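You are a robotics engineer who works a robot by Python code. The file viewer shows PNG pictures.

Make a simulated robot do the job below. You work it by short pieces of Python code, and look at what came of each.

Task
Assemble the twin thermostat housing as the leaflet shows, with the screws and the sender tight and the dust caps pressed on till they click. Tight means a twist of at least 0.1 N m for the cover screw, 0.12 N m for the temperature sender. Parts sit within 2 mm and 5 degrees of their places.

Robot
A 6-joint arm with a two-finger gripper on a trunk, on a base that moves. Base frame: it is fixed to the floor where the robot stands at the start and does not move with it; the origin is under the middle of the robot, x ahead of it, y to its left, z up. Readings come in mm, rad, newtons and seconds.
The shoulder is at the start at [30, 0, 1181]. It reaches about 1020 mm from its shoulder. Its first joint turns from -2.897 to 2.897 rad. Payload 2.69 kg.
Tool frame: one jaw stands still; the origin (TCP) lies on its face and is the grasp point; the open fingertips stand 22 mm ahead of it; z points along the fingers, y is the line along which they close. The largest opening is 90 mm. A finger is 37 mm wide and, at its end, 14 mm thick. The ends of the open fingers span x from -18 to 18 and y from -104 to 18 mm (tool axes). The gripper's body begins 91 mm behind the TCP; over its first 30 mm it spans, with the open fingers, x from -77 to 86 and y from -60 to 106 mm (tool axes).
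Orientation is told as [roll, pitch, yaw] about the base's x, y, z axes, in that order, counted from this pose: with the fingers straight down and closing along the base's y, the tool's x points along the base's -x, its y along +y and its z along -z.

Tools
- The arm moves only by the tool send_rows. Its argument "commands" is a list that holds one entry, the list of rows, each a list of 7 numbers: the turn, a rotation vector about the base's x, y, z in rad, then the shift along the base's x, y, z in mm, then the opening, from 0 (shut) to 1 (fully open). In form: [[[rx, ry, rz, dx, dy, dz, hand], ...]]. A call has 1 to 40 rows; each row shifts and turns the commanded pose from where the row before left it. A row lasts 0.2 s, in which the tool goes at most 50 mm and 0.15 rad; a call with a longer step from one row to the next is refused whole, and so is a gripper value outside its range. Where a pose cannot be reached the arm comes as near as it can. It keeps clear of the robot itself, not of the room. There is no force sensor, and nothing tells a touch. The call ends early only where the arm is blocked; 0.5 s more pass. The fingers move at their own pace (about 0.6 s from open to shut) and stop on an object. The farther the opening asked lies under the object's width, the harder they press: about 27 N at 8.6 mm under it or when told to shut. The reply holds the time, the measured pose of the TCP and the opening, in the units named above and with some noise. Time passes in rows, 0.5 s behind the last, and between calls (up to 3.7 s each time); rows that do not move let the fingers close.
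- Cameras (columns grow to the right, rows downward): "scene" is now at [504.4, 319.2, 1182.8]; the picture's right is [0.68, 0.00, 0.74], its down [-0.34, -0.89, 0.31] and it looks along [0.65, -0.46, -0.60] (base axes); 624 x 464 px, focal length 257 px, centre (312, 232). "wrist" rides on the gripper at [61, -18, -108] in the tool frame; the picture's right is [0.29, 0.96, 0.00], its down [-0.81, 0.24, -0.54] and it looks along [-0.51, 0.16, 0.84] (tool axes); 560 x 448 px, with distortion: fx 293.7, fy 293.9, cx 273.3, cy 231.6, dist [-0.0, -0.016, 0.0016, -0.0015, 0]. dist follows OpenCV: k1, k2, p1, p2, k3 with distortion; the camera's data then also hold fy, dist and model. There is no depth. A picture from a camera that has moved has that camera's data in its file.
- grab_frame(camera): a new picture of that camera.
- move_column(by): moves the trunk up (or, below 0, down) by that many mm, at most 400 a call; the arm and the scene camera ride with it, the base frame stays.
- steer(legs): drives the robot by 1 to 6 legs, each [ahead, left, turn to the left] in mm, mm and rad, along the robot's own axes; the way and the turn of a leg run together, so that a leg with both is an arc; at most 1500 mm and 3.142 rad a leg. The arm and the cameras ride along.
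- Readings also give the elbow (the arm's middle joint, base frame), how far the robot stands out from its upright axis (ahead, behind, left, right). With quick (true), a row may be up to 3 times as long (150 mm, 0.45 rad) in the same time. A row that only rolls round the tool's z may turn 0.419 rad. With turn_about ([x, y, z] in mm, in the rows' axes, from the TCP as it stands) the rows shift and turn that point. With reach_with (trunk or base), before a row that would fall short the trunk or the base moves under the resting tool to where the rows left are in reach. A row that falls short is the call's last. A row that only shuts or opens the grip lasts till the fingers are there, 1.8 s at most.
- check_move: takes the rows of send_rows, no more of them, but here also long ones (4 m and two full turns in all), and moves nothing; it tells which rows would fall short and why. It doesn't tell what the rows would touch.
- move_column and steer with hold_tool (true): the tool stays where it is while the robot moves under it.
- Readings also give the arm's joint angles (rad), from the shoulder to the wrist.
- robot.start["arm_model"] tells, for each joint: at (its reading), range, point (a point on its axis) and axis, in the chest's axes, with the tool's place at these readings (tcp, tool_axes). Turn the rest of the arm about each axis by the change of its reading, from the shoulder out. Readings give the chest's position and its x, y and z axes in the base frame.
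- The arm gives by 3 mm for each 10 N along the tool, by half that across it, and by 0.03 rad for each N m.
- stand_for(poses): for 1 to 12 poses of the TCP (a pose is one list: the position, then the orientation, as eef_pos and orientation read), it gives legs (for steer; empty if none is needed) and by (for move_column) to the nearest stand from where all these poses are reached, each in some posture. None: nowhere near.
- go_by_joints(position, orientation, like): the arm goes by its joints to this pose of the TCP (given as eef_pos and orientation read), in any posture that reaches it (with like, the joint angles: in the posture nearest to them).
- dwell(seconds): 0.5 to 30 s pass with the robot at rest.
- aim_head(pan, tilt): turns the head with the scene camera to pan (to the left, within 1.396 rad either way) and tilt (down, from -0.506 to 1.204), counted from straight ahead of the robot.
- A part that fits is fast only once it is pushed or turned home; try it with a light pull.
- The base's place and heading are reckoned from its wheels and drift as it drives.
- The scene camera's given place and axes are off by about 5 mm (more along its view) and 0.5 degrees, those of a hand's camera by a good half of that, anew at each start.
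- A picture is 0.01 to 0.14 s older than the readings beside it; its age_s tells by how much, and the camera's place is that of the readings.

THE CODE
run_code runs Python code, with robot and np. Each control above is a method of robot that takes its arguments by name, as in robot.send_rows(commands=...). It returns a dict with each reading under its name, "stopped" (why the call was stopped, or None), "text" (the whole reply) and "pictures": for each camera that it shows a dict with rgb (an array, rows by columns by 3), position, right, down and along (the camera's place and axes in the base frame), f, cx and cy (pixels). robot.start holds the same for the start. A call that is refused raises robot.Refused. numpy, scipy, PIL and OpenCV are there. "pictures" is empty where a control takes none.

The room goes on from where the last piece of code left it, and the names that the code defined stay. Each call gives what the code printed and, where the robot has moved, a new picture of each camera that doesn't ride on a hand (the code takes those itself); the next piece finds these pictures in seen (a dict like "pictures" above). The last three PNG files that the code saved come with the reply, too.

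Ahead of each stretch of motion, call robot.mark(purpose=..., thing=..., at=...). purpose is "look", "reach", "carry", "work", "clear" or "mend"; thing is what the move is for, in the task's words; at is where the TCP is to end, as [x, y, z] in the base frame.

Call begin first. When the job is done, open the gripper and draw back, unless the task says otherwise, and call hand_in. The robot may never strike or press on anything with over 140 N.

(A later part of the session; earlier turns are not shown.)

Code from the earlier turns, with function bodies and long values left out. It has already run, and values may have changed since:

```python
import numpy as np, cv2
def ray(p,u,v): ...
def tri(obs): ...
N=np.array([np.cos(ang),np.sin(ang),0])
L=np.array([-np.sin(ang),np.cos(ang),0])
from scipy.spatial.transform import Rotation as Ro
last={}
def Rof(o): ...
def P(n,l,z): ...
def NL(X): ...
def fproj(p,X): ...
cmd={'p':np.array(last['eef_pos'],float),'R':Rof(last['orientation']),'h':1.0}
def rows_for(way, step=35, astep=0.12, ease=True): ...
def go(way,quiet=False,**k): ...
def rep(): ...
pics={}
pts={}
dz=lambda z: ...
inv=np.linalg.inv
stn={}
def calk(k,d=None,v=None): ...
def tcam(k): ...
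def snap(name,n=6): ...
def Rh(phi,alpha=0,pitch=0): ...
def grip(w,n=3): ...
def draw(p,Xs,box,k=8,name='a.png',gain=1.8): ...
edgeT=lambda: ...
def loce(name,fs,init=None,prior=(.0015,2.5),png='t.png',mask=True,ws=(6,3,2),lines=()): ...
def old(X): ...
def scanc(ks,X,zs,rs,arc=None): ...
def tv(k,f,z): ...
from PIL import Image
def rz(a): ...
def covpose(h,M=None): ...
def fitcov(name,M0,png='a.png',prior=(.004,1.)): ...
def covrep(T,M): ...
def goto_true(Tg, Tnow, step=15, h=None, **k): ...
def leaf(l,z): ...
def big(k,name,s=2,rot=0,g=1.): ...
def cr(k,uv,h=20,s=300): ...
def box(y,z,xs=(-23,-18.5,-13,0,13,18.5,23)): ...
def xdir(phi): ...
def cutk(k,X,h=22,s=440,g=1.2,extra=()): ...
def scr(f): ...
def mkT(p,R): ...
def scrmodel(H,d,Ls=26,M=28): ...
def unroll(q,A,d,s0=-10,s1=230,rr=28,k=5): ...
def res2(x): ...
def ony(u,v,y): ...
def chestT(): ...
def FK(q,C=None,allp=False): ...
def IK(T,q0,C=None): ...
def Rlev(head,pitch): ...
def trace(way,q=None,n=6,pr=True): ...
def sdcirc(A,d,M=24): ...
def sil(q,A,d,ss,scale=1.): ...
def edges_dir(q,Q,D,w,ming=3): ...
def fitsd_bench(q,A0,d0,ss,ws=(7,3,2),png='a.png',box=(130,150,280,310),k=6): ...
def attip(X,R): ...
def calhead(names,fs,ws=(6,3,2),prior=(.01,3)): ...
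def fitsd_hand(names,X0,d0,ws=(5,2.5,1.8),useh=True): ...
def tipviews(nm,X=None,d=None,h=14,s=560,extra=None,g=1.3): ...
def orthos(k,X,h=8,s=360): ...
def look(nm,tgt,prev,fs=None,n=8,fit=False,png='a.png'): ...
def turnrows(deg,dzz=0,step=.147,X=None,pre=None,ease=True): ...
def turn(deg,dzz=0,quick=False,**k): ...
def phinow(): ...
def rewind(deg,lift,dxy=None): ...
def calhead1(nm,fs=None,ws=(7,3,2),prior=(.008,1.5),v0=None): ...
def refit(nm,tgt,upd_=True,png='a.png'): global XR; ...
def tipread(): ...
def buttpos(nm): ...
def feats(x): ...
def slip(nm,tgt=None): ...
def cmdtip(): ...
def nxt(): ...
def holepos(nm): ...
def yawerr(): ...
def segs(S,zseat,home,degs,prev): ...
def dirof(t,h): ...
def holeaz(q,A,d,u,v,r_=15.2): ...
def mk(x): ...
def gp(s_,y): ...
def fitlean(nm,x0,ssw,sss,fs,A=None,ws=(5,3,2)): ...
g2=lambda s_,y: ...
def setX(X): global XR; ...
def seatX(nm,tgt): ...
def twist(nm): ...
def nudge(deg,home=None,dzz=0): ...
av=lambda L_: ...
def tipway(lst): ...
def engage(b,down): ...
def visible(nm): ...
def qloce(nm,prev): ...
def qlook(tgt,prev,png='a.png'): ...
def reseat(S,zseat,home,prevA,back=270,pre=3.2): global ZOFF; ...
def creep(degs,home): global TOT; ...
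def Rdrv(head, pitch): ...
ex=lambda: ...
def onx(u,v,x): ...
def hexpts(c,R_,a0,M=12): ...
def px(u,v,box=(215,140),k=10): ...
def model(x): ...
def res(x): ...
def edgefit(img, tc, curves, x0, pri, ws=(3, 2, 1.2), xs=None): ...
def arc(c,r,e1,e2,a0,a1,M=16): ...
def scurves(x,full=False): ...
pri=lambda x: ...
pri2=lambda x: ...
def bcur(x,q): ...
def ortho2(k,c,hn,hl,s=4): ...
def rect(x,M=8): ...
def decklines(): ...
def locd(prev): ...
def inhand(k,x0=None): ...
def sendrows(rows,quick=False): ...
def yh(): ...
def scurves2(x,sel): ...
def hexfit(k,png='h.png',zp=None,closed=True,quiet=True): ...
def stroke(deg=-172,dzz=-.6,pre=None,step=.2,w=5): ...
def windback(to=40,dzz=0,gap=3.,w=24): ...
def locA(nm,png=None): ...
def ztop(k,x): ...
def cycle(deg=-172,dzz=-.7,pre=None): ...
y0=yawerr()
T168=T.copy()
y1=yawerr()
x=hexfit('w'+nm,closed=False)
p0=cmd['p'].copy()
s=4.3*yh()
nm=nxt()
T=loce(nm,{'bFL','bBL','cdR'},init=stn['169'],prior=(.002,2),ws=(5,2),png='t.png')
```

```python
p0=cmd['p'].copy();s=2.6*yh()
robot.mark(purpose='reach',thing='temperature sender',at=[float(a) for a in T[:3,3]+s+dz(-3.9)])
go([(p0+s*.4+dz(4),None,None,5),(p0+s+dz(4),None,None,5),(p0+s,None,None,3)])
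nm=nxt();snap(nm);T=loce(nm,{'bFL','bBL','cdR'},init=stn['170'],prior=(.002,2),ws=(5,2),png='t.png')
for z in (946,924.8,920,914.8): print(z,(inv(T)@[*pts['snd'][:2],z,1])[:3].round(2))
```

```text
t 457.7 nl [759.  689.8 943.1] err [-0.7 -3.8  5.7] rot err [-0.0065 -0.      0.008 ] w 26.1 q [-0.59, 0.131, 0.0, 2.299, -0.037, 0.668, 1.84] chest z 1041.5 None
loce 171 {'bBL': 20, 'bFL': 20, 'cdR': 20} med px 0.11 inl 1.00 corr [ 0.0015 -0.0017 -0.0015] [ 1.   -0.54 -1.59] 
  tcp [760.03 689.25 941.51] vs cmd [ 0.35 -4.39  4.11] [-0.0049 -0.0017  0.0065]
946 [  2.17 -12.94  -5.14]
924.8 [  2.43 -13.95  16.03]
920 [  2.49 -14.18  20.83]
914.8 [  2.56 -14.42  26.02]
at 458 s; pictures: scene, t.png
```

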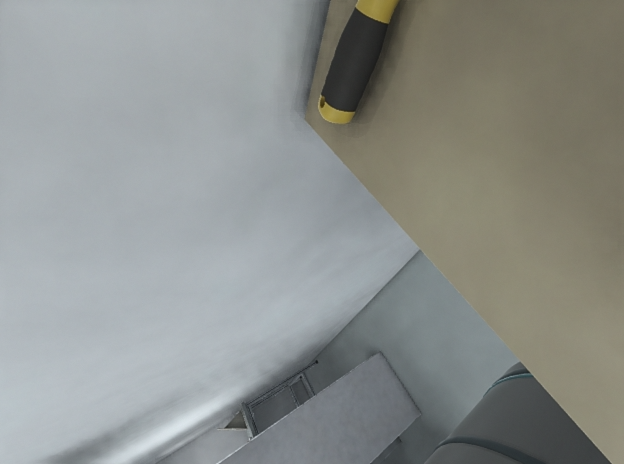

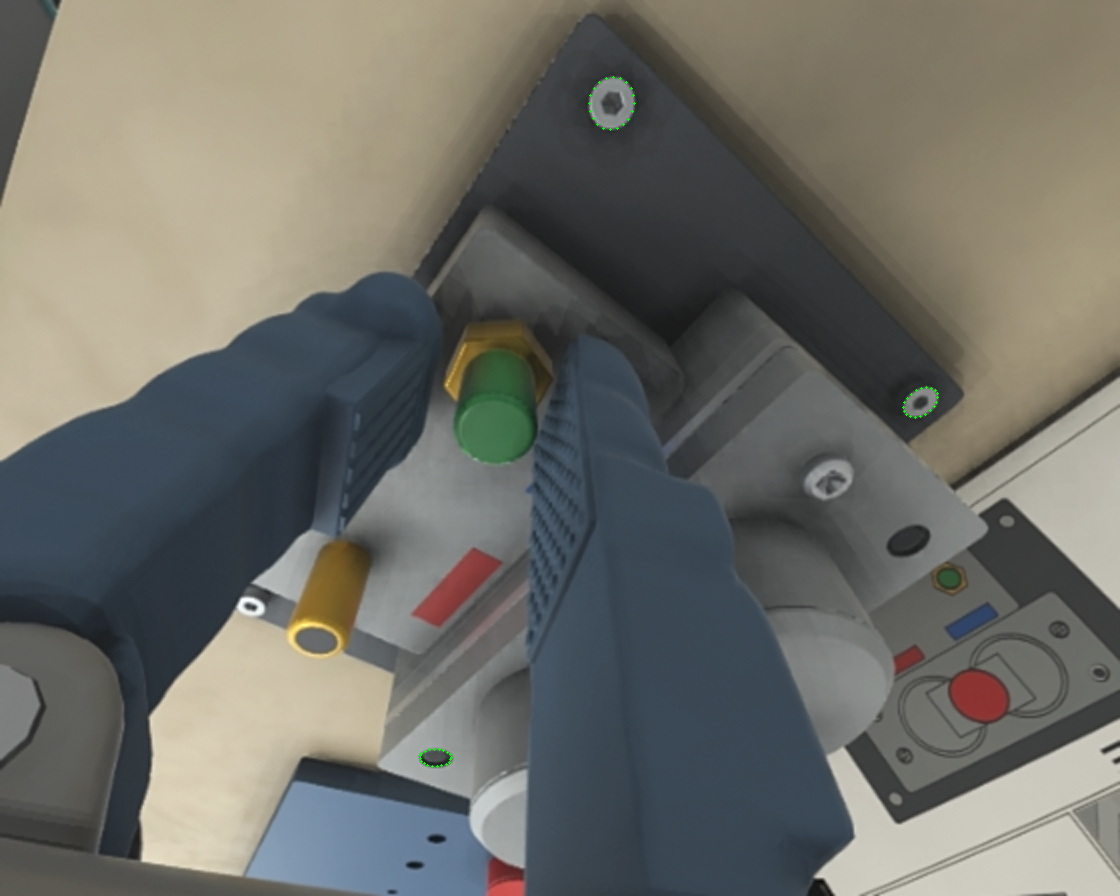

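```python
robot.mark(purpose='work',thing='temperature sender',at=[float(a) for a in T[:3,3]-1.5*yh()])
s=-2.5*yh();cmd['p']=cmd['p']+s;cmd['h']=5/90
sendrows([[0,0,0,*map(float,s),5/90],[0,0,0,0,0,0,5/90],[0,0,0,0,0,0,5/90]]);rep()
XR=np.array([2.5,-11.,20.])
turn(-22,0,step=.08);y0=yawerr();print(y0)
nm=nxt();snap(nm);T=loce(nm,{'bFL','bBL','cdR'},init=stn['171'],prior=(.002,2),ws=(5,2),png='t.png')
def hexdraw(k,h,name='a.png'):
    q=calk(k);V=[pts['snd']+12.72*(np.cos(np.radians(h+60*i))*N+np.sin(np.radians(h+60*i))*L) for i in range(7)]
    E=np.vstack([np.linspace(V[i],V[i+1],10) for i in range(6)])
    return draw(q,[E,E+dz(10)],(215,150,290,240),9,name,1.7)
hexdraw('w'+nm,40.6);
```

```text
t 458.4 nl [757.7 690.  942.7] err [ 0.4 -2.8  5.3] rot err [-0.0053 -0.008   0.0071] w 18.4 q [-0.592, 0.124, 0.0, 2.307, -0.042, 0.658, 1.847] chest z 1041.6 None
t 460.1 nl [756.7 686.3 941.7] err [-0.3 -2.6  4.3] rot err [ 0.0012 -0.0068  0.014 ] w 18.4 q [-0.592, 0.126, 0.0, 2.306, -0.054, 0.668, 2.231] chest z 1041.5 None
  tip by reading [746.9 689.1 921.1] cmd [747.  691.8 916.9] phi 267.0
0.013989111468709096
loce 172 {'bBL': 20, 'bFL': 20} med px 0.09 inl 1.00 corr [0.     0.     0.0026] [ 1.78 -0.07  0.26] 
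  tcp [758.49 686.22 941.96] vs cmd [ 1.52 -2.67  4.56] [ 0.0013 -0.0068  0.0166]
at 460 s; pictures: scene, t.png, a.png
```

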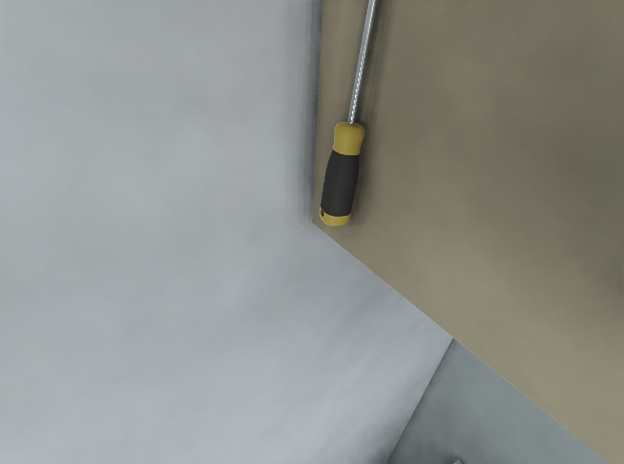

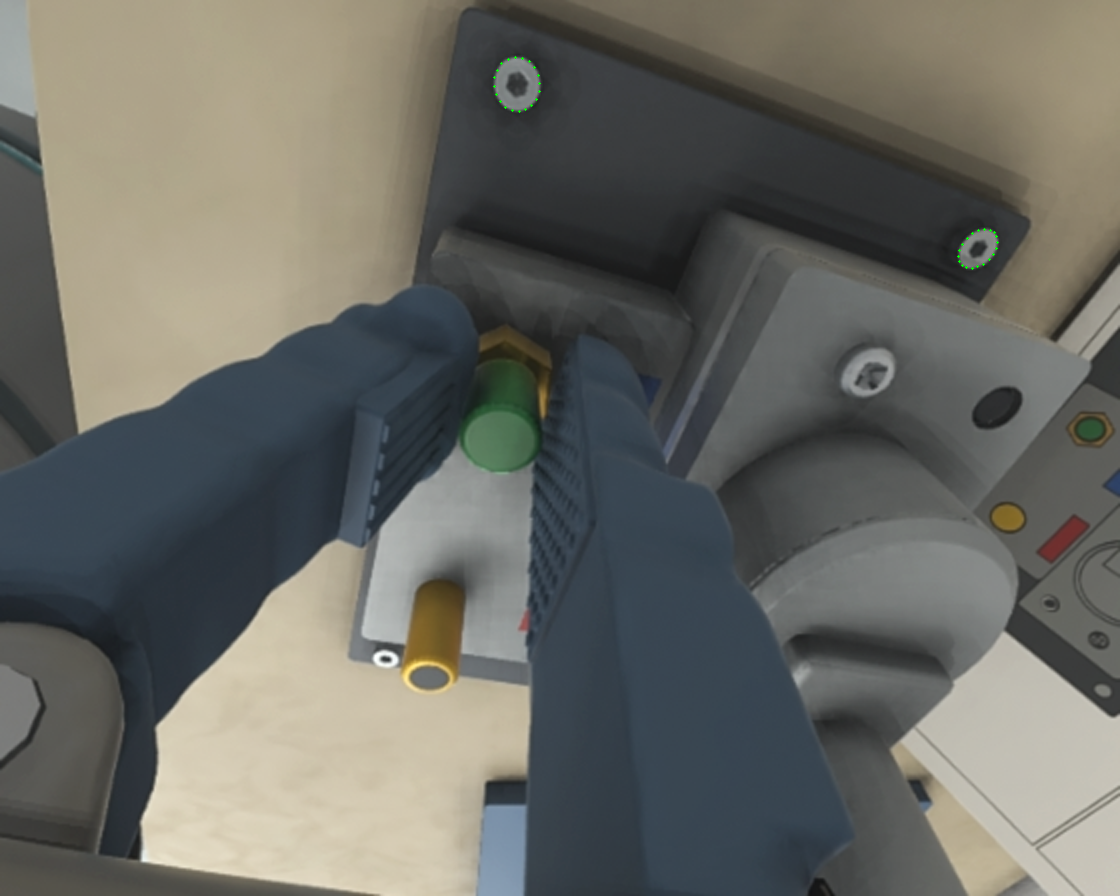

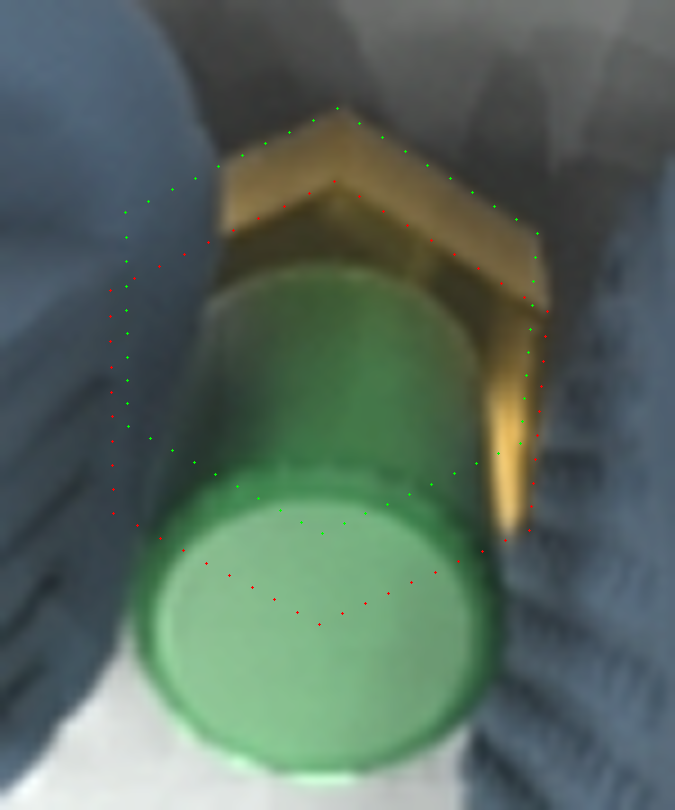

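```python
Y=pts['yel'];c=[]
for k in pics:
    try: q=calk(k)
    except Exception as e: continue
    uv=fproj(q,np.array([Y,Y+80*N]));dd=(Y-q['position'])@q['along'];H,W_=pics[k]['rgb'].shape[:2]
    if (uv[:,0]>10).all() and (uv[:,0]<W_-10).all() and (uv[:,1]>10).all() and (uv[:,1]<H-10).all() and 0<dd<500: c.append((k,round(dd)))
print(c)
ks=[k for k,_ in c];sel=ks[::max(1,len(ks)//12)][:12]
ims=[cutk(k,Y+25*N,80,400,1.1,[(np.array([Y]),(255,0,0))]) for k in sel]
while len(ims)%4: ims.append(ims[0]*0)
Image.fromarray(np.vstack([np.hstack(ims[i:i+4]) for i in range(0,len(ims),4)])).save('a.png')
```

```text
[('s4', 467), ('w6', 258), ('s6', 269), ('w7', 188), ('s7', 182), ('w8', 189), ('s8', 199), ('w9', 229), ('w10', 215), ('w11', 212), ('w12', 212), ('w13', 250), ('w14', 346), ('w15', 344), ('w16', 339), ('w17', 355), ('w18', 350), ('w19', 361), ('w23', 198), ('s24', 357), ('s25', 349), ('s26', 345), ('s27', 345), ('w28', 206), ('w29', 194), ('w30', 237), ('w31', 197), ('w32', 196), ('w33', 199), ('w34', 215), ('w35', 219), ('w36', 188), ('w37', 212), ('w38', 214), ('w39', 255), ('w44', 172), ('w45', 171), ('w46', 230), ('w47', 231), ('w48', 349), ('w51', 354), ('w52', 183), ('s52', 200), ('w53', 157), ('s53', 176), ('w54', 155), ('s54', 174), ('w55', 210), ('s55', 214), ('w59', 412), ('w60', 122), ('w62', 149), ('w67', 198), ('w68', 161), ('w69', 161), ('s78', 138), ('s96', 485), ('w97', 474), ('w99', 481), ('w102', 478), ('w105', 478), ('w108', 478), ('s115', 490), ('s116', 478), ('s117', 472), ('s121', 367), ('s122', 361), ('s124', 364), ('s125', 361), ('s127', 365), ('s128', 359), ('s130', 364), ('s131', 360), ('s133', 364), ('s134', 359), ('s135', 422), ('s136', 418), ('s137', 409), ('s138', 397), ('w141', 195)]
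at 460 s; pictures: a.png
```

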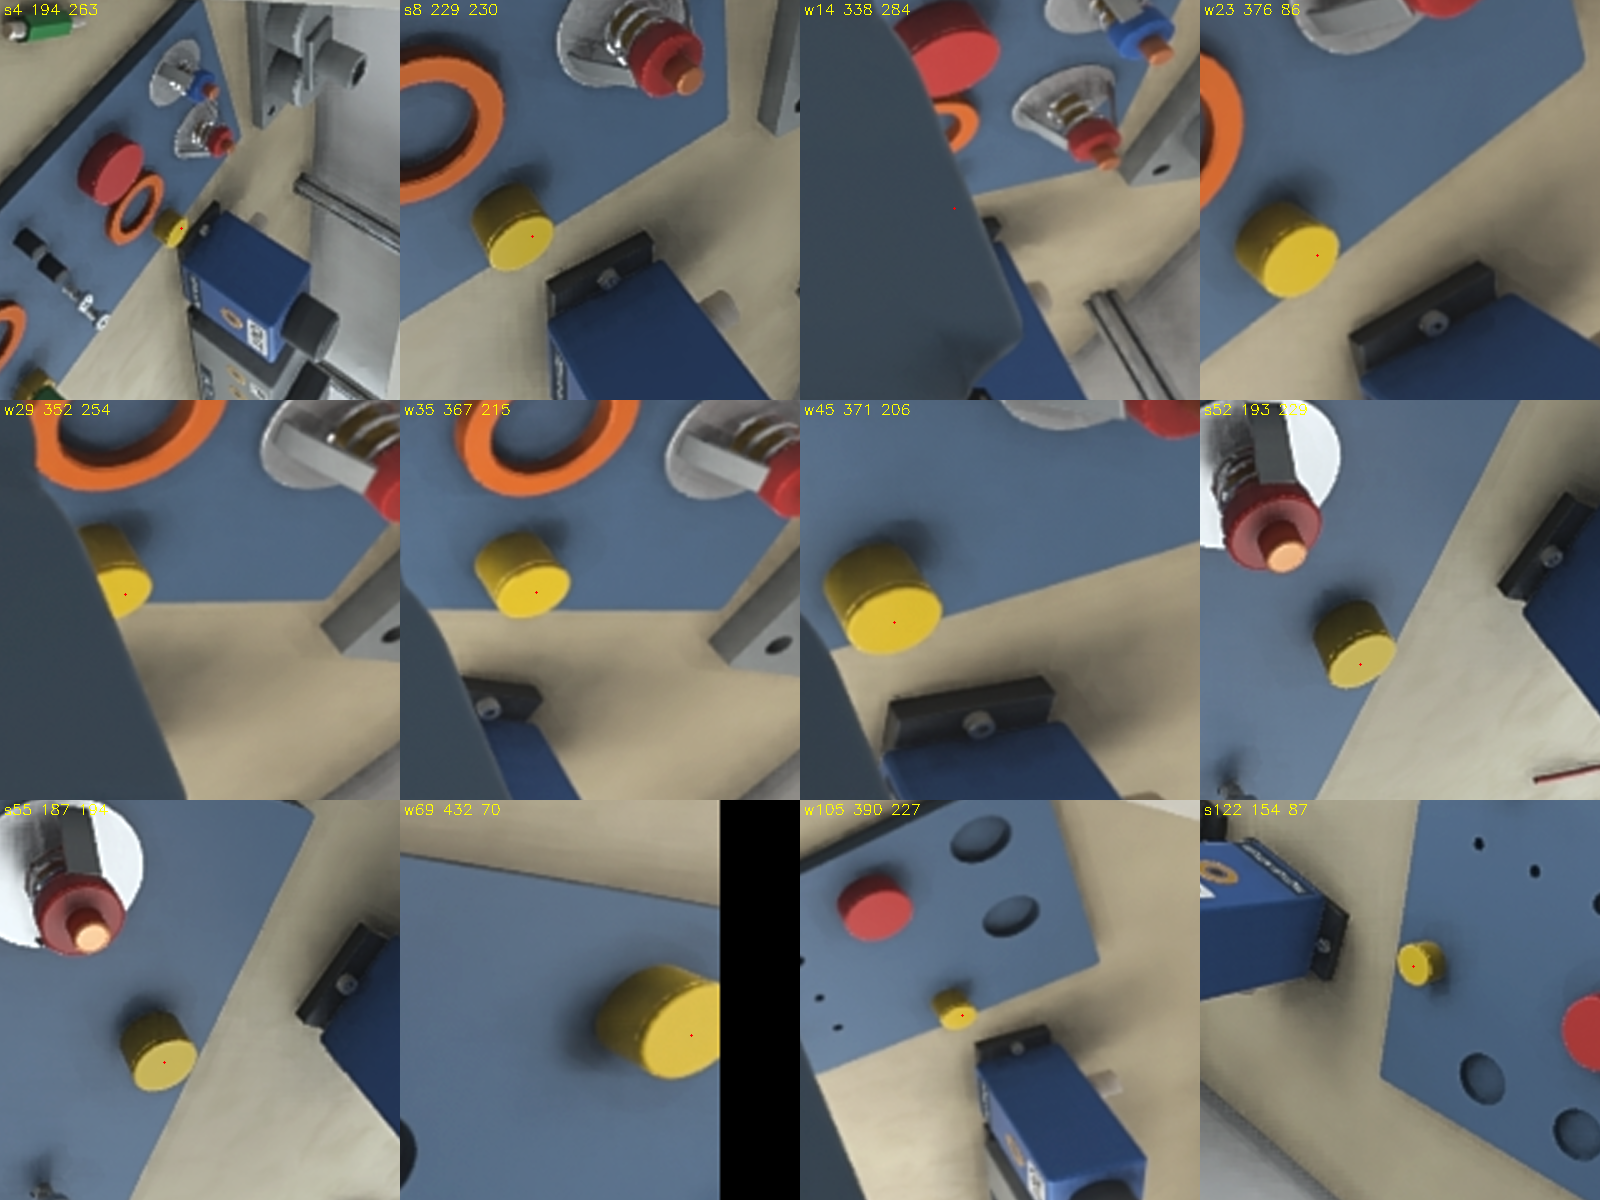

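```python
RG=P(1030,230,930)
ks=['w97','w105','s4','w14','w48','s122']
ims=[]
for k in ks:
    im=cutk(k,RG,75,600,1.3)
    ims.append(im)
Image.fromarray(np.vstack([np.hstack(ims[:3]),np.hstack(ims[3:])])).save('a.png')
for k in ks: print(k,NL(calk(k)['position']).round(0))
```

```text
w97 [ 864.  772. 1240.]
w105 [ 858.  773. 1238.]
s4 [ 801.  758. 1123.]
w14 [ 785.  638. 1066.]
w48 [ 819.  671. 1066.]
s122 [ 789.  499. 1199.]
at 460 s; pictures: a.png
```

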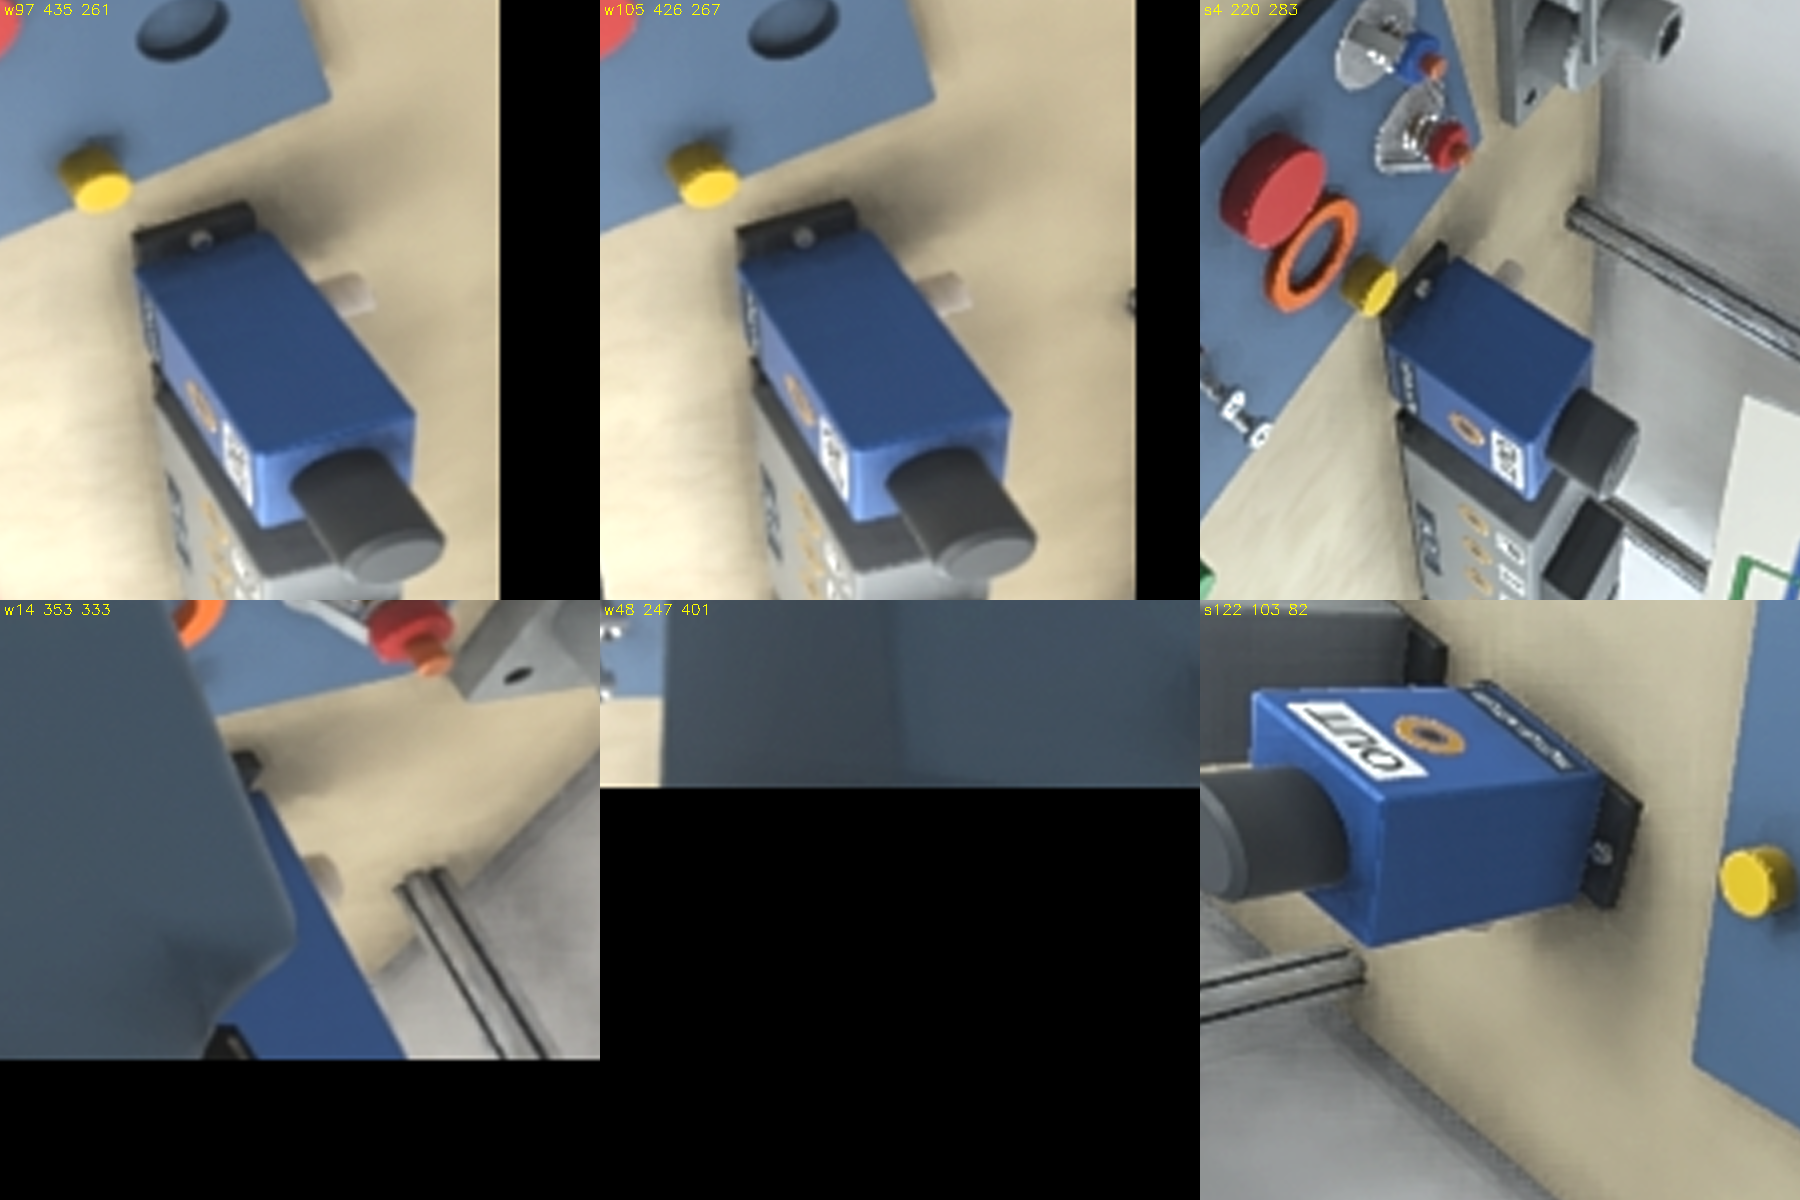

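```python
O={'w105':(426,267,600,0),'s4':(220,283,1200,0),'s122':(103,82,1200,600)}
def ob(k,u,v):
    u0,v0,ox,oy=O[k];return (calk(k),u0+(u-ox)/4-.5,v0+(v-oy)/4-.5)
C={'top front-left':[('w105',853,450),('s4',1535,440),('s122',1385,797)],
   'top back-left':[('w105',1011,411),('s4',1592,345),('s122',1370,946)],
   'top front-right':[('w105',857,521),('s4',1528,500),('s122',1254,692)],
   'base front-left':[('w105',740,268),('s4',1390,340),('s122',1603,772)],
   'base back-left':[('w105',876,234),('s4',1455,256),('s122',1580,903)],
   'knob top':[('w105',992,552),('s4',1622,462)]}
REG={}
for n_,o in C.items():
    X,e=tri([ob(*a) for a in o]);REG[n_]=X;print(n_,NL(X).round(0),'rel cap',NL(X-Y).round(0),e)
for k in ['w105']:
    q,u,v=ob('w105',992,552);cen=(REG['top back-left']+REG['top front-right'])/2
    o,d=ray(q,u,v);t=((cen-o)[:2]@d[:2])/(d[:2]@d[:2]);print('knob top by axis',NL(o+t*d).round(0))
```

```text
top front-left [982. 230. 981.] rel cap [  9. -82.  72.] [array([ 0.8, -0.6]), array([-0.7,  1.2]), array([-0.1,  0.8])]
top back-left [1040.  225.  979.] rel cap [ 67. -86.  70.] [array([-0.5, -0.5]), array([ 0.4, -0.1]), array([-0.2, -0.3])]
top front-right [981. 170. 979.] rel cap [   8. -142.   70.] [array([-0.2, -1. ]), array([0.7, 0.3]), array([-0.1, -0.9])]
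base front-left [983. 226. 891.] rel cap [ 10. -85. -18.] [array([-0.1, -1.1]), array([0. , 0.9]), array([-0.5,  0.2])]
base back-left [1039.  229.  892.] rel cap [ 66. -83. -17.] [array([-1.5, -1.8]), array([1. , 0.4]), array([-0.9, -0.3])]
knob top [1012.  194. 1013.] rel cap [  40. -118.  104.] [array([-0.1,  0.2]), array([ 0. , -0.2])]
knob top by axis [1012.  198. 1015.]
at 460 s; pictures: none, as the robot has not moved
```

```python
robot.mark(purpose='clear',thing='temperature sender',at=[float(a) for a in T[:3,3]+dz(40)])
grip(31,1);print('spring back Nm',(y0-yawerr())/.03)
p0=cmd['p'].copy();s=2.5*yh()
offT=P(1,-4,4)-P(0,0,0)
hov=Y+13.6*L;hov[2]=941
way=[(p0+s+dz(2),None,None,5),(p0+s*.4+dz(40),None,None,20)]
go(way,quiet=True,ease=False) if False else None
way2=[(P(748,570,1003),Rh(-45),None,40),(P(930,360,985),Rh(0),None,45),(hov-offT+dz(14),Rh(0),None,25),(hov-offT,Rh(0),None,12)]
rows,_,_,_=rows_for(way+way2,astep=.14);print(len(rows),robot.check_move(commands=[rows])['text'][:300])
go(way,quiet=True)
robot.mark(purpose='reach',thing='yellow dust cap',at=[float(a) for a in hov])
go(way2,astep=.14)
nm=nxt();snap(nm);T=loce(nm,{'h1','h2','q1','q2','yel'},init=stn['142'],mask=False,prior=(.0015,5))
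print('cap top in tool',(inv(T)@[*Y,1])[:3].round(2))
```

```text
t 460.6 nl [758.4 685.1 941. ] err [ 1.4 -3.7  3.6] rot err [ 0.0033 -0.0012  0.013 ] w 30.3 q [-0.588, 0.127, 0.0, 2.304, -0.047, 0.674, 2.225] chest z 1041.6 None
spring back Nm 0.03448686899541343
21 every row is in reach
t 466.7 nl [972.8 324.9 941. ] err [ 1.3 -4.3  4. ] rot err [-0.0022 -0.0003  0.0108] w 30.3 q [0.284, 0.508, 0.0, 1.714, -0.003, 0.916, -0.304] chest z 1040.7 None
loce 173 {'h1': 21, 'h2': 21, 'q1': 20, 'q2': 20, 'yel': 42} med px 0.36 inl 0.80 corr [-0.0006  0.      0.0013] [ 1.38  0.   -0.46] 
  tcp [974.17 324.9  940.54] vs cmd [ 2.67 -4.31  3.54] [-0.0028 -0.0003  0.0121]
cap top in tool [  1.87 -13.19  31.47]
at 467 s; pictures: scene, t.png
```

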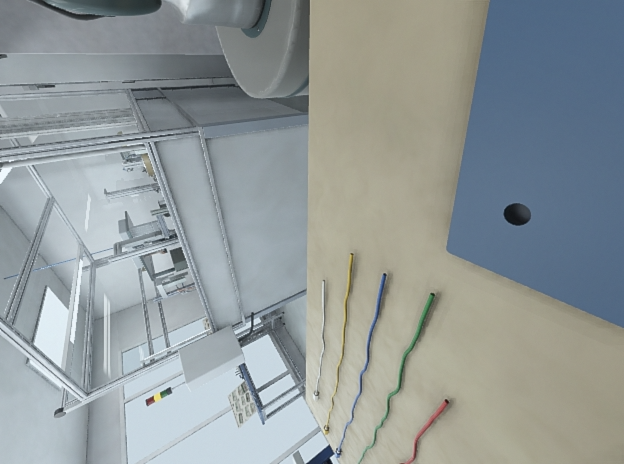

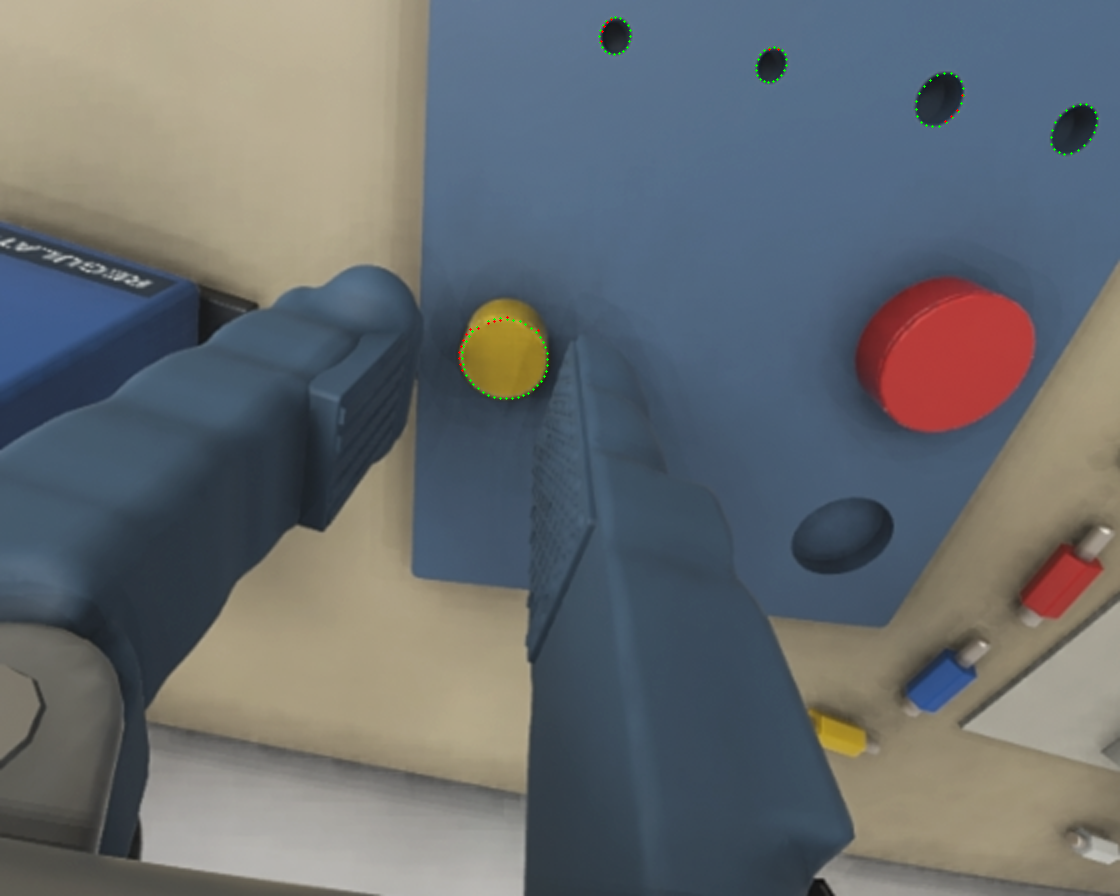

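```python
def hexb(k,h0=40.,png=False,closed=False):
    q=calk(k);view=NL(pts['snd']-q['position']);vh=np.degrees(np.arctan2(-view[1],-view[0]))
    def cur(x):
        V=lambda i,z:pts['snd']+x[1]*N+x[2]*L+dz(z)+12.72*(np.cos(np.radians(x[0]+60*i))*N+np.sin(np.radians(x[0]+60*i))*L)
        seg=lambda a,b:np.linspace(a+(b-a)*.12,a+(b-a)*.88,14)
        C=[]
        for i in range(6):
            dd=(h0+60*i+30-vh+180)%360-180
            if abs(dd)<62: C.append((seg(V(i,0),V(i+1,0)),(1,0,-1)))
        e1=np.cos(np.radians(vh))*N+np.sin(np.radians(vh))*L;e2=np.cross([0,0,1.],e1)
        C.append((arc(pts['snd']+x[1]*N+x[2]*L+dz(10),8.31,e1,e2,-45,45),(-1,1,0)))
        return C
    x,E=edgefit(pics[k],q,cur,[h0,0,0],lambda x:x[1:]/.5,ws=(2,1.2,1.),xs=[1,.2,.2])
    return cutk(k,pts['snd']+dz(8),36,450,1.7,[(Q,(255,0,0)) for Q,_ in cur(x)])
ims=[hexb(k) for k in ['w167','w168','w169','w170','w171','w172']]
Image.fromarray(np.vstack([np.hstack(ims[:3]),np.hstack(ims[3:])])).save('a.png')
```

```text
fit [41.261  0.209 -0.043] sd [1.815 0.099 0.129] med 0.06
fit [40.951  0.089 -0.112] sd [1.52  0.121 0.08 ] med 0.09
fit [40.71   0.086 -0.079] sd [1.526 0.114 0.079] med 0.05
fit [39.726  0.104 -0.18 ] sd [1.466 0.113 0.077] med 0.06
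fit [40.656 -0.041 -0.002] sd [1.424 0.111 0.075] med 0.05
fit [39.66   0.016 -0.238] sd [1.572 0.137 0.073] med 0.07
at 467 s; pictures: a.png
```

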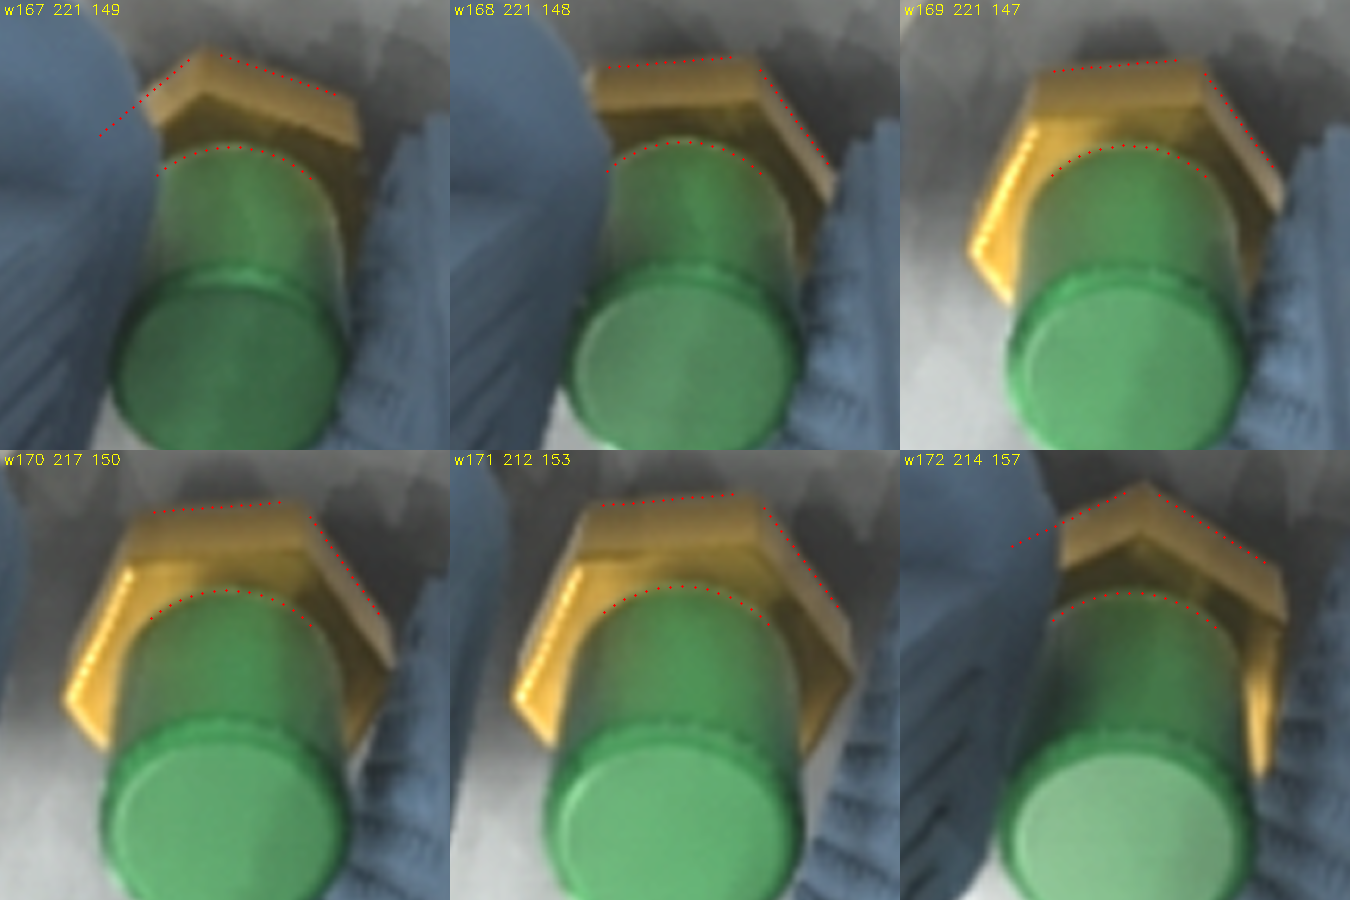

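```python
for k in pics:
    if k[0]!='w' or 'cmd' not in pics[k] or not pics[k]['cmd']: continue
    p=pics[k];c=p['cmd']
    try: e=NL(p['eef'])-NL(c['p']);re=Ro.from_matrix(Rof(p['ori'])@c['R'].T).as_rotvec()
    except Exception as ex: continue
    print(k,NL(p['eef']).round(0),'e',e.round(1),'yaw %.3f'%re[2],'w',p['w'],'cw %.0f'%(c['h']*90))
```

```text
.4 cw 53
w51 [840. 615. 954.] e [ 1.8 -1.8  4. ] yaw -0.001 w 28.2 cw 28
w52 [1017.  448.  955.] e [ 0.4 -1.2  1.1] yaw -0.001 w 33.7 cw 34
w53 [1015.  447.  921.] e [ 2.  -1.7  1.6] yaw -0.001 w 33.7 cw 34
w54 [1012.  448.  918.] e [-0.4 -1.3  0.1] yaw -0.000 w 19.5 cw 16
w55 [1006.  446.  979.] e [ 1.2 -2.8  1.9] yaw 0.001 w 19.2 cw 16
w56 [835. 677. 971.] e [ 0.6 -0.5  1.2] yaw 0.005 w 19.2 cw 16
w57 [836. 676. 957.] e [ 1.6 -1.7  1.6] yaw 0.005 w 19.2 cw 16
w58 [835. 676. 956.] e [ 0.9 -0.9  3.2] yaw 0.005 w 19.2 cw 16
w59 [ 839.  677. 1004.] e [ 2.3 -0.4  3.2] yaw 0.005 w 34.2 cw 34
w60 [1011.  382.  953.] e [ 0.5 -1.9 -0.3] yaw -0.001 w 34.2 cw 34
w61 [1013.  381.  918.] e [ 1.6 -1.1  0.3] yaw -0.001 w 25.9 cw 26
w62 [1005.  381.  981.] e [ 1.  -1.6  0.5] yaw -0.001 w 19.5 cw 16
w63 [811. 616. 971.] e [ 1.3 -0.   1.4] yaw 0.002 w 19.5 cw 16
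w64 [813. 614. 966.] e [ 1.2 -1.2  0.9] yaw 0.000 w 19.5 cw 16
w65 [814. 616. 957.] e [ 2.2 -0.9  2.6] yaw 0.000 w 19.2 cw 16
w66 [ 811.  614. 1003.] e [ 1.2 -2.5  1.4] yaw 0.002 w 42.4 cw 42
w67 [1114.  358. 1000.] e [ 0.9 -4.3  0.4] yaw -0.001 w 42.4 cw 42
w68 [1118.  362.  956.] e [ 3.  -1.6 -0.5] yaw -0.002 w 38.4 cw 38
w69 [1116.  364.  958.] e [ 1.  -0.5  0.9] yaw -0.002 w 31.6 cw 20
w70 [1002.  420. 1066.] e [1.7 0.3 1.1] yaw -0.001 w 31.6 cw 20
w71 [ 808.  646. 1052.] e [ 1.2 -2.5  2.2] yaw 0.001 w 31.6 cw 20
w72 [ 809.  647. 1018.] e [ 2.1 -2.4  0.3] yaw 0.001 w 31.6 cw 20
w73 [ 809.  646. 1011.] e [ 2.5 -3.2  0.8] yaw 0.001 w 31.6 cw 20
w74 [ 809.  646. 1008.] e [ 1.7 -3.   8.6] yaw 0.001 w 31.6 cw 20
w75 [889. 322. 942.] e [-0.3 -2.1 -0.4] yaw 0.004 w 14.3 cw 15
w76 [901. 309. 924.] e [ 2.6 -0.8  0.2] yaw 0.005 w 17.7 cw 18
w77 [899. 307. 917.] e [ 1.6 -1.8  0.5] yaw 0.002 w 9.1 cw 4
w78 [901. 317. 971.] e [ 1.9 -2.4 -0. ] yaw 0.004 w 9.1 cw 4
w79 [830. 563. 978.] e [ 1.5 -3.2 -0.9] yaw 0.006 w 9.1 cw 4
w80 [830. 565. 966.] e [ 1.6 -0.9  0.2] yaw 0.006 w 9.1 cw 4
w81 [829. 564. 965.] e [ 0.6 -1.3  0. ] yaw 0.007 w 17.2 cw 17
w82 [890. 357. 925.] e [ 0.6 -1.9  0.6] yaw 0.002 w 17.2 cw 18
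w83 [891. 358. 916.] e [ 1.1 -0.8  0.2] yaw 0.002 w 9.6 cw 4
w84 [887. 368. 985.] e [ 3.  -0.8 -0.3] yaw 0.004 w 9.6 cw 4
w85 [807. 721. 979.] e [ 0.5 -2.8 -0.3] yaw 0.004 w 9.6 cw 4
w86 [807. 722. 975.] e [ 0.1 -2.9  0.4] yaw 0.004 w 9.6 cw 4
w87 [807. 723. 966.] e [-0.4 -1.8 -0.3] yaw 0.004 w 9.6 cw 4
w88 [807. 722. 965.] e [-0.9 -3.  -0.6] yaw 0.004 w 16.9 cw 17
w89 [672. 927. 976.] e [-0.  -2.5  0.8] yaw 0.002 w 49.2 cw 50
w90 [702. 942. 909.] e [-0.5 -3.1 -0.5] yaw -0.005 w 53.5 cw 54
w91 [704. 916. 910.] e [ 1.4 -2.6  0.2] yaw 0.000 w 53.5 cw 54
w92 [703. 935. 910.] e [-0.5 -2.3  0.7] yaw -0.003 w 32.6 cw 20
w93 [ 827.  704. 1155.] e [-0.8 -2.2  0.7] yaw -0.000 w 32.6 cw 20
w94 [ 832.  708. 1136.] e [ 0.1 -0.9  0. ] yaw -0.003 w 32.6 cw 20
w95 [ 833.  706. 1135.] e [-0.3 -2.   6.8] yaw -0.001 w 32.6 cw 20
w96 [ 798.  707. 1134.] e [-0.8 -1.8  3.7] yaw 0.007 w 31.7 cw 20
w97 [ 836.  716. 1132.] e [-0.2 -1.2  3. ] yaw 0.004 w 31.7 cw 20
w98 [ 813.  697. 1138.] e [-1.7 -2.3 -0.3] yaw 0.000 w 31.7 cw 20
w99 [ 835.  718. 1132.] e [-0.1 -1.6  4.5] yaw 0.001 w 31.7 cw 20
w100 [ 814.  699. 1138.] e [ 0.  -3.8  1.1] yaw -0.003 w 31.7 cw 20
w101 [ 813.  698. 1130.] e [ 0.3 -2.8  2.8] yaw 0.006 w 31.7 cw 20
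w102 [ 831.  716. 1131.] e [-1.2 -2.2  4. ] yaw 0.009 w 31.7 cw 20
w103 [ 811.  701. 1137.] e [-1.4 -2.2  1.1] yaw -0.003 w 31.7 cw 20
w104 [ 812.  701. 1131.] e [-1.4 -1.8  4.7] yaw 0.006 w 31.7 cw 20
w105 [ 832.  715. 1129.] e [ 0.3 -3.2  3.8] yaw 0.001 w 31.7 cw 20
w106 [ 813.  702. 1138.] e [-0.  -2.   2.9] yaw 0.002 w 31.7 cw 20
w107 [ 811.  702. 1130.] e [-0.5 -2.3  5.5] yaw 0.000 w 31.7 cw 20
w108 [ 832.  715. 1129.] e [-0.  -2.8  5.1] yaw 0.005 w 31.7 cw 20
w109 [ 813.  702. 1139.] e [ 0.1 -1.5  5.1] yaw 0.001 w 31.7 cw 20
w110 [ 812.  700. 1129.] e [ 0.3 -2.5  3.4] yaw -0.001 w 31.7 cw 20
w111 [ 804.  731. 1128.] e [-0.4 -3.6  2.8] yaw 0.001 w 19.8 cw 20
w112 [ 804.  731. 1128.] e [-0.4 -3.6  2.8] yaw 0.001 w 19.8 cw 20
w113 [ 876.  753. 1175.] e [ 0.1 -2.4  5.2] yaw 0.005 w 51.6 cw 52
w114 [ 866.  748. 1114.] e [ 1.2 -1.9  4.1] yaw -0.003 w 31.8 cw 20
w115 [ 805.  732. 1122.] e [ 0.9 -2.5  7.1] yaw 0.007 w 31.5 cw 20
w116 [ 809.  731. 1122.] e [-0.1 -3.1  6.5] yaw 0.013 w 31.5 cw 20
w117 [ 812.  732. 1122.] e [ 1.6 -2.8  7.4] yaw 0.032 w 32.3 cw 20
w118 [ 830.  556. 1135.] e [-0.1 -2.8  4.1] yaw 0.003 w 32.3 cw 20
w119 [ 832.  557. 1126.] e [ 1.9 -4.1  7.8] yaw -0.002 w 32.0 cw 20
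w120 [ 840.  557. 1125.] e [ 1.7 -3.7  7.8] yaw 0.011 w 32.0 cw 20
w121 [ 823.  566. 1132.] e [ 1.4 -3.6  4.7] yaw 0.002 w 32.0 cw 20
w122 [ 823.  566. 1124.] e [ 1.9 -3.5  7.6] yaw 0.002 w 32.0 cw 20
w123 [ 839.  559. 1124.] e [ 0.4 -2.5  7.8] yaw 0.007 w 32.0 cw 20
w124 [ 823.  567. 1130.] e [ 1.3 -3.7  5.1] yaw 0.004 w 32.0 cw 20
w125 [ 821.  567. 1124.] e [ 1.  -3.7  8. ] yaw 0.001 w 32.0 cw 20
w126 [ 839.  559. 1124.] e [ 1.1 -3.4  9.4] yaw 0.008 w 32.0 cw 20
w127 [ 823.  570. 1131.] e [ 1.5 -1.3  6.2] yaw 0.002 w 32.0 cw 20
w128 [ 822.  568. 1124.] e [ 1.  -2.6  9.9] yaw 0.009 w 32.0 cw 20
w129 [ 838.  558. 1122.] e [ 0.5 -3.6  8.8] yaw 0.009 w 32.0 cw 20
w130 [ 820.  569. 1127.] e [-1.1 -2.9  4.8] yaw 0.004 w 32.0 cw 20
w131 [ 820.  569. 1122.] e [-0.2 -3.1  8.5] yaw 0.006 w 32.0 cw 20
w132 [ 836.  559. 1122.] e [-0.2 -3.2  9.1] yaw 0.010 w 32.0 cw 20
w133 [ 821.  570. 1129.] e [-0.5 -2.7  6.9] yaw 0.001 w 32.0 cw 20
w134 [ 822.  570. 1122.] e [ 1.2 -2.4  9.2] yaw 0.008 w 32.0 cw 20
w135 [ 827.  583. 1122.] e [-0.1 -1.9 10.1] yaw 0.020 w 32.0 cw 20
w136 [ 828.  585. 1122.] e [ 0.1 -1.3  9.5] yaw 0.018 w 32.0 cw 20
w137 [ 829.  584. 1122.] e [-0.7 -2.2 10. ] yaw 0.022 w 32.0 cw 20
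w138 [ 832.  585. 1122.] e [ 0.2 -1.8  9.9] yaw 0.028 w 32.0 cw 20
w139 [705. 942. 922.] e [ 0.4 -1.5  1.3] yaw 0.004 w 32.0 cw 20
w140 [699. 940. 908.] e [-0.4 -3.1  1.8] yaw 0.003 w 43.9 cw 44
w141 [841. 312. 956.] e [-0.2 -4.1 -2.2] yaw 0.011 w 23.9 cw 24
w142 [843. 315. 932.] e [ 1.2 -3.7 -0.2] yaw 0.011 w 23.9 cw 24
w143 [844. 315. 932.] e [ 1.3 -3.7 -0.4] yaw 0.011 w 15.3 cw 5
w144 [742. 693. 972.] e [ 1.1 -4.2 -0.2] yaw 0.010 w 15.3 cw 5
w145 [742. 693. 964.] e [ 0.7 -3.3 -0.5] yaw 0.009 w 15.3 cw 5
w146 [743. 693. 957.] e [ 2.1 -3.4  0.8] yaw 0.009 w 15.3 cw 5
w147 [743. 693. 955.] e [ 1.8 -2.9  3.2] yaw 0.009 w 15.3 cw 5
w148 [754. 692. 953.] e [ 3.2 -3.7  1.8] yaw 0.008 w 15.3 cw 5
w149 [753. 683. 953.] e [ 2.8 -3.2  1.7] yaw 0.008 w 15.3 cw 5
w150 [742. 694. 950.] e [ 0.2 -2.7 -1.4] yaw 0.016 w 22.5 cw 22
w151 [743. 694. 952.] e [ 0.4 -1.9  0.7] yaw 0.005 w 15.7 cw 5
w152 [753. 682. 950.] e [ 2.1 -2.5 -0.3] yaw 0.007 w 14.9 cw 5
w153 [742. 693. 954.] e [-0.9 -2.6  2.7] yaw 0.013 w 24.3 cw 24
w154 [742. 693. 953.] e [-0.5 -2.9  3.4] yaw 0.014 w 14.9 cw 5
w155 [754. 683. 952.] e [ 3.3 -2.1  2.9] yaw 0.017 w 14.9 cw 5
w156 [742. 693. 951.] e [-0.9 -3.1  2. ] yaw 0.013 w 24.6 cw 24
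w157 [742. 692. 952.] e [-0.6 -3.4  2.2] yaw 0.011 w 15.5 cw 5
w158 [753. 683. 950.] e [ 2.  -1.3  1.2] yaw 0.012 w 15.3 cw 5
w159 [742. 694. 952.] e [-1.  -1.6  3. ] yaw 0.011 w 24.6 cw 24
w160 [742. 693. 952.] e [-0.1 -3.   2.7] yaw 0.013 w 14.8 cw 5
w161 [753. 682. 950.] e [ 1.6 -2.4  2. ] yaw 0.012 w 14.8 cw 5
w162 [742. 694. 952.] e [-0.9 -2.2  3.8] yaw 0.017 w 24.5 cw 24
w163 [742. 693. 952.] e [-0.5 -2.5  3.7] yaw 0.011 w 15.2 cw 5
w164 [753. 683. 950.] e [ 2.5 -1.6  2.4] yaw 0.009 w 15.2 cw 5
w165 [743. 693. 952.] e [ 0.7 -2.5  3.9] yaw 0.018 w 24.4 cw 24
w166 [742. 693. 951.] e [-0.8 -3.1  4.4] yaw 0.015 w 15.3 cw 5
w167 [753. 692. 950.] e [ 1.3 -2.3  4. ] yaw 0.016 w 15.3 cw 5
w168 [755. 689. 951.] e [ 1.5 -2.4  5.3] yaw 0.015 w 15.3 cw 5
w169 [755. 689. 952.] e [ 1.9 -2.5  5.4] yaw 0.010 w 26.1 cw 26
w170 [758. 689. 946.] e [ 0.3 -3.7  8.8] yaw 0.008 w 26.1 cw 26
w171 [759. 690. 943.] e [-0.7 -3.8  5.7] yaw 0.008 w 26.1 cw 26
w172 [757. 686. 942.] e [-0.3 -2.6  4.3] yaw 0.014 w 18.4 cw 5
w173 [973. 325. 941.] e [ 1.3 -4.3  4. ] yaw 0.011 w 30.3 cw 31
at 467 s; pictures: none, as the robot has not moved
```

```python
def capcur(x,hidden=False):
    # x: top centre (3), tilt (2), radius, visible height
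    c,d,e1,e2=model(x);ch=(1,0,-1)
    return [(arc(c+.6*d,x[5],e1,e2,85,265,30),ch),(arc(c+x[6]*d,x[5],e1,e2,-75,60,24),ch)]
T=loce('173',{'h1','h2','q1','q2','red'},init=stn['173'],mask=False,prior=(.0015,5),png=None)
ct=(inv(T)@[*Y,1])[:3];print(ct)
xc,E=edgefit(pics['w173'],tcam('w173'),capcur,[*ct,0,0,10.9,16.5],lambda x:np.r_[(x[2]-ct[2])/.3,x[3:5]/.005,(x[5]-10.9)/.5,(x[6]-16.5)/2],xs=[1,1,1,.02,.02,.3,1])
draw(tcam('w173'),[np.vstack([q for q,_ in capcur(xc)]),E],(218,138,290,212),10,'a.png',1.6)
print(NL((T@[*xc[:3],1])[:3]))
```

```text
loce 173 {'h1': 21, 'h2': 21, 'q1': 20, 'q2': 20, 'red': 60} med px 0.25 inl 0.85 corr [-0.0007 -0.0006  0.0011] [ 1.43 -0.24  0.4 ] 
  tcp [974.22 324.65 941.4 ] vs cmd [ 2.72 -4.55  4.4 ] [-0.0029 -0.0009  0.0119]
[  1.93346003 -12.94483128  32.32248089]
fit [  1.404 -13.563  32.322  -0.      0.     11.001  15.496] sd [0.226 0.099 0.3   0.005 0.005 0.123 1.065] med 0.06
[973.03351598 310.99126568 909.10529444]
at 467 s; pictures: a.png
```

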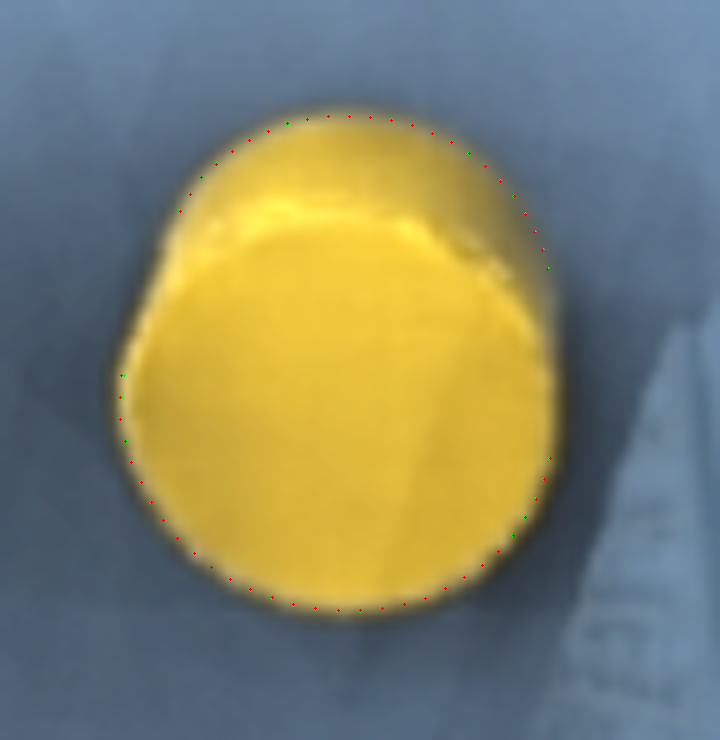

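```python
Yc=(T@[*xc[:3],1])[:3];pts['yel']=Yc.copy()
dp=-1.*N+.3*L+dz(917.0-T[2,3])
robot.mark(purpose='reach',thing='yellow dust cap',at=[float(a) for a in T[:3,3]+dp])
p0=cmd['p'].copy()
go([(p0+np.r_[dp[:2],-5],None,27/90,8),(p0+dp,None,None,9)])
nm=nxt();snap(nm);T=loce(nm,{'h1','h2','q1','q2','red'},init=stn['173'],mask=False,prior=(.0015,5))
print('cap top in tool',(inv(T)@[*Yc,1])[:3].round(2))
```

```text
t 468.0 nl [970.4 325.8 916.1] err [-0.1 -3.7  3.5] rot err [0.0003 0.001  0.0108] w 27.7 q [0.283, 0.538, 0.0, 1.738, -0.003, 0.864, -0.302] chest z 1040.6 None
loce 174 {'h2': 21, 'q1': 20, 'q2': 20, 'red': 60} med px 0.28 inl 0.87 corr [-0.0003 -0.0002  0.001 ] [ 2.62 -0.15  0.43] 
  tcp [973.   325.63 916.53] vs cmd [ 2.51 -3.88  3.93] [-0.      0.0007  0.0118]
cap top in tool [  0.14 -14.63   7.43]
at 468 s; pictures: scene, t.png
```

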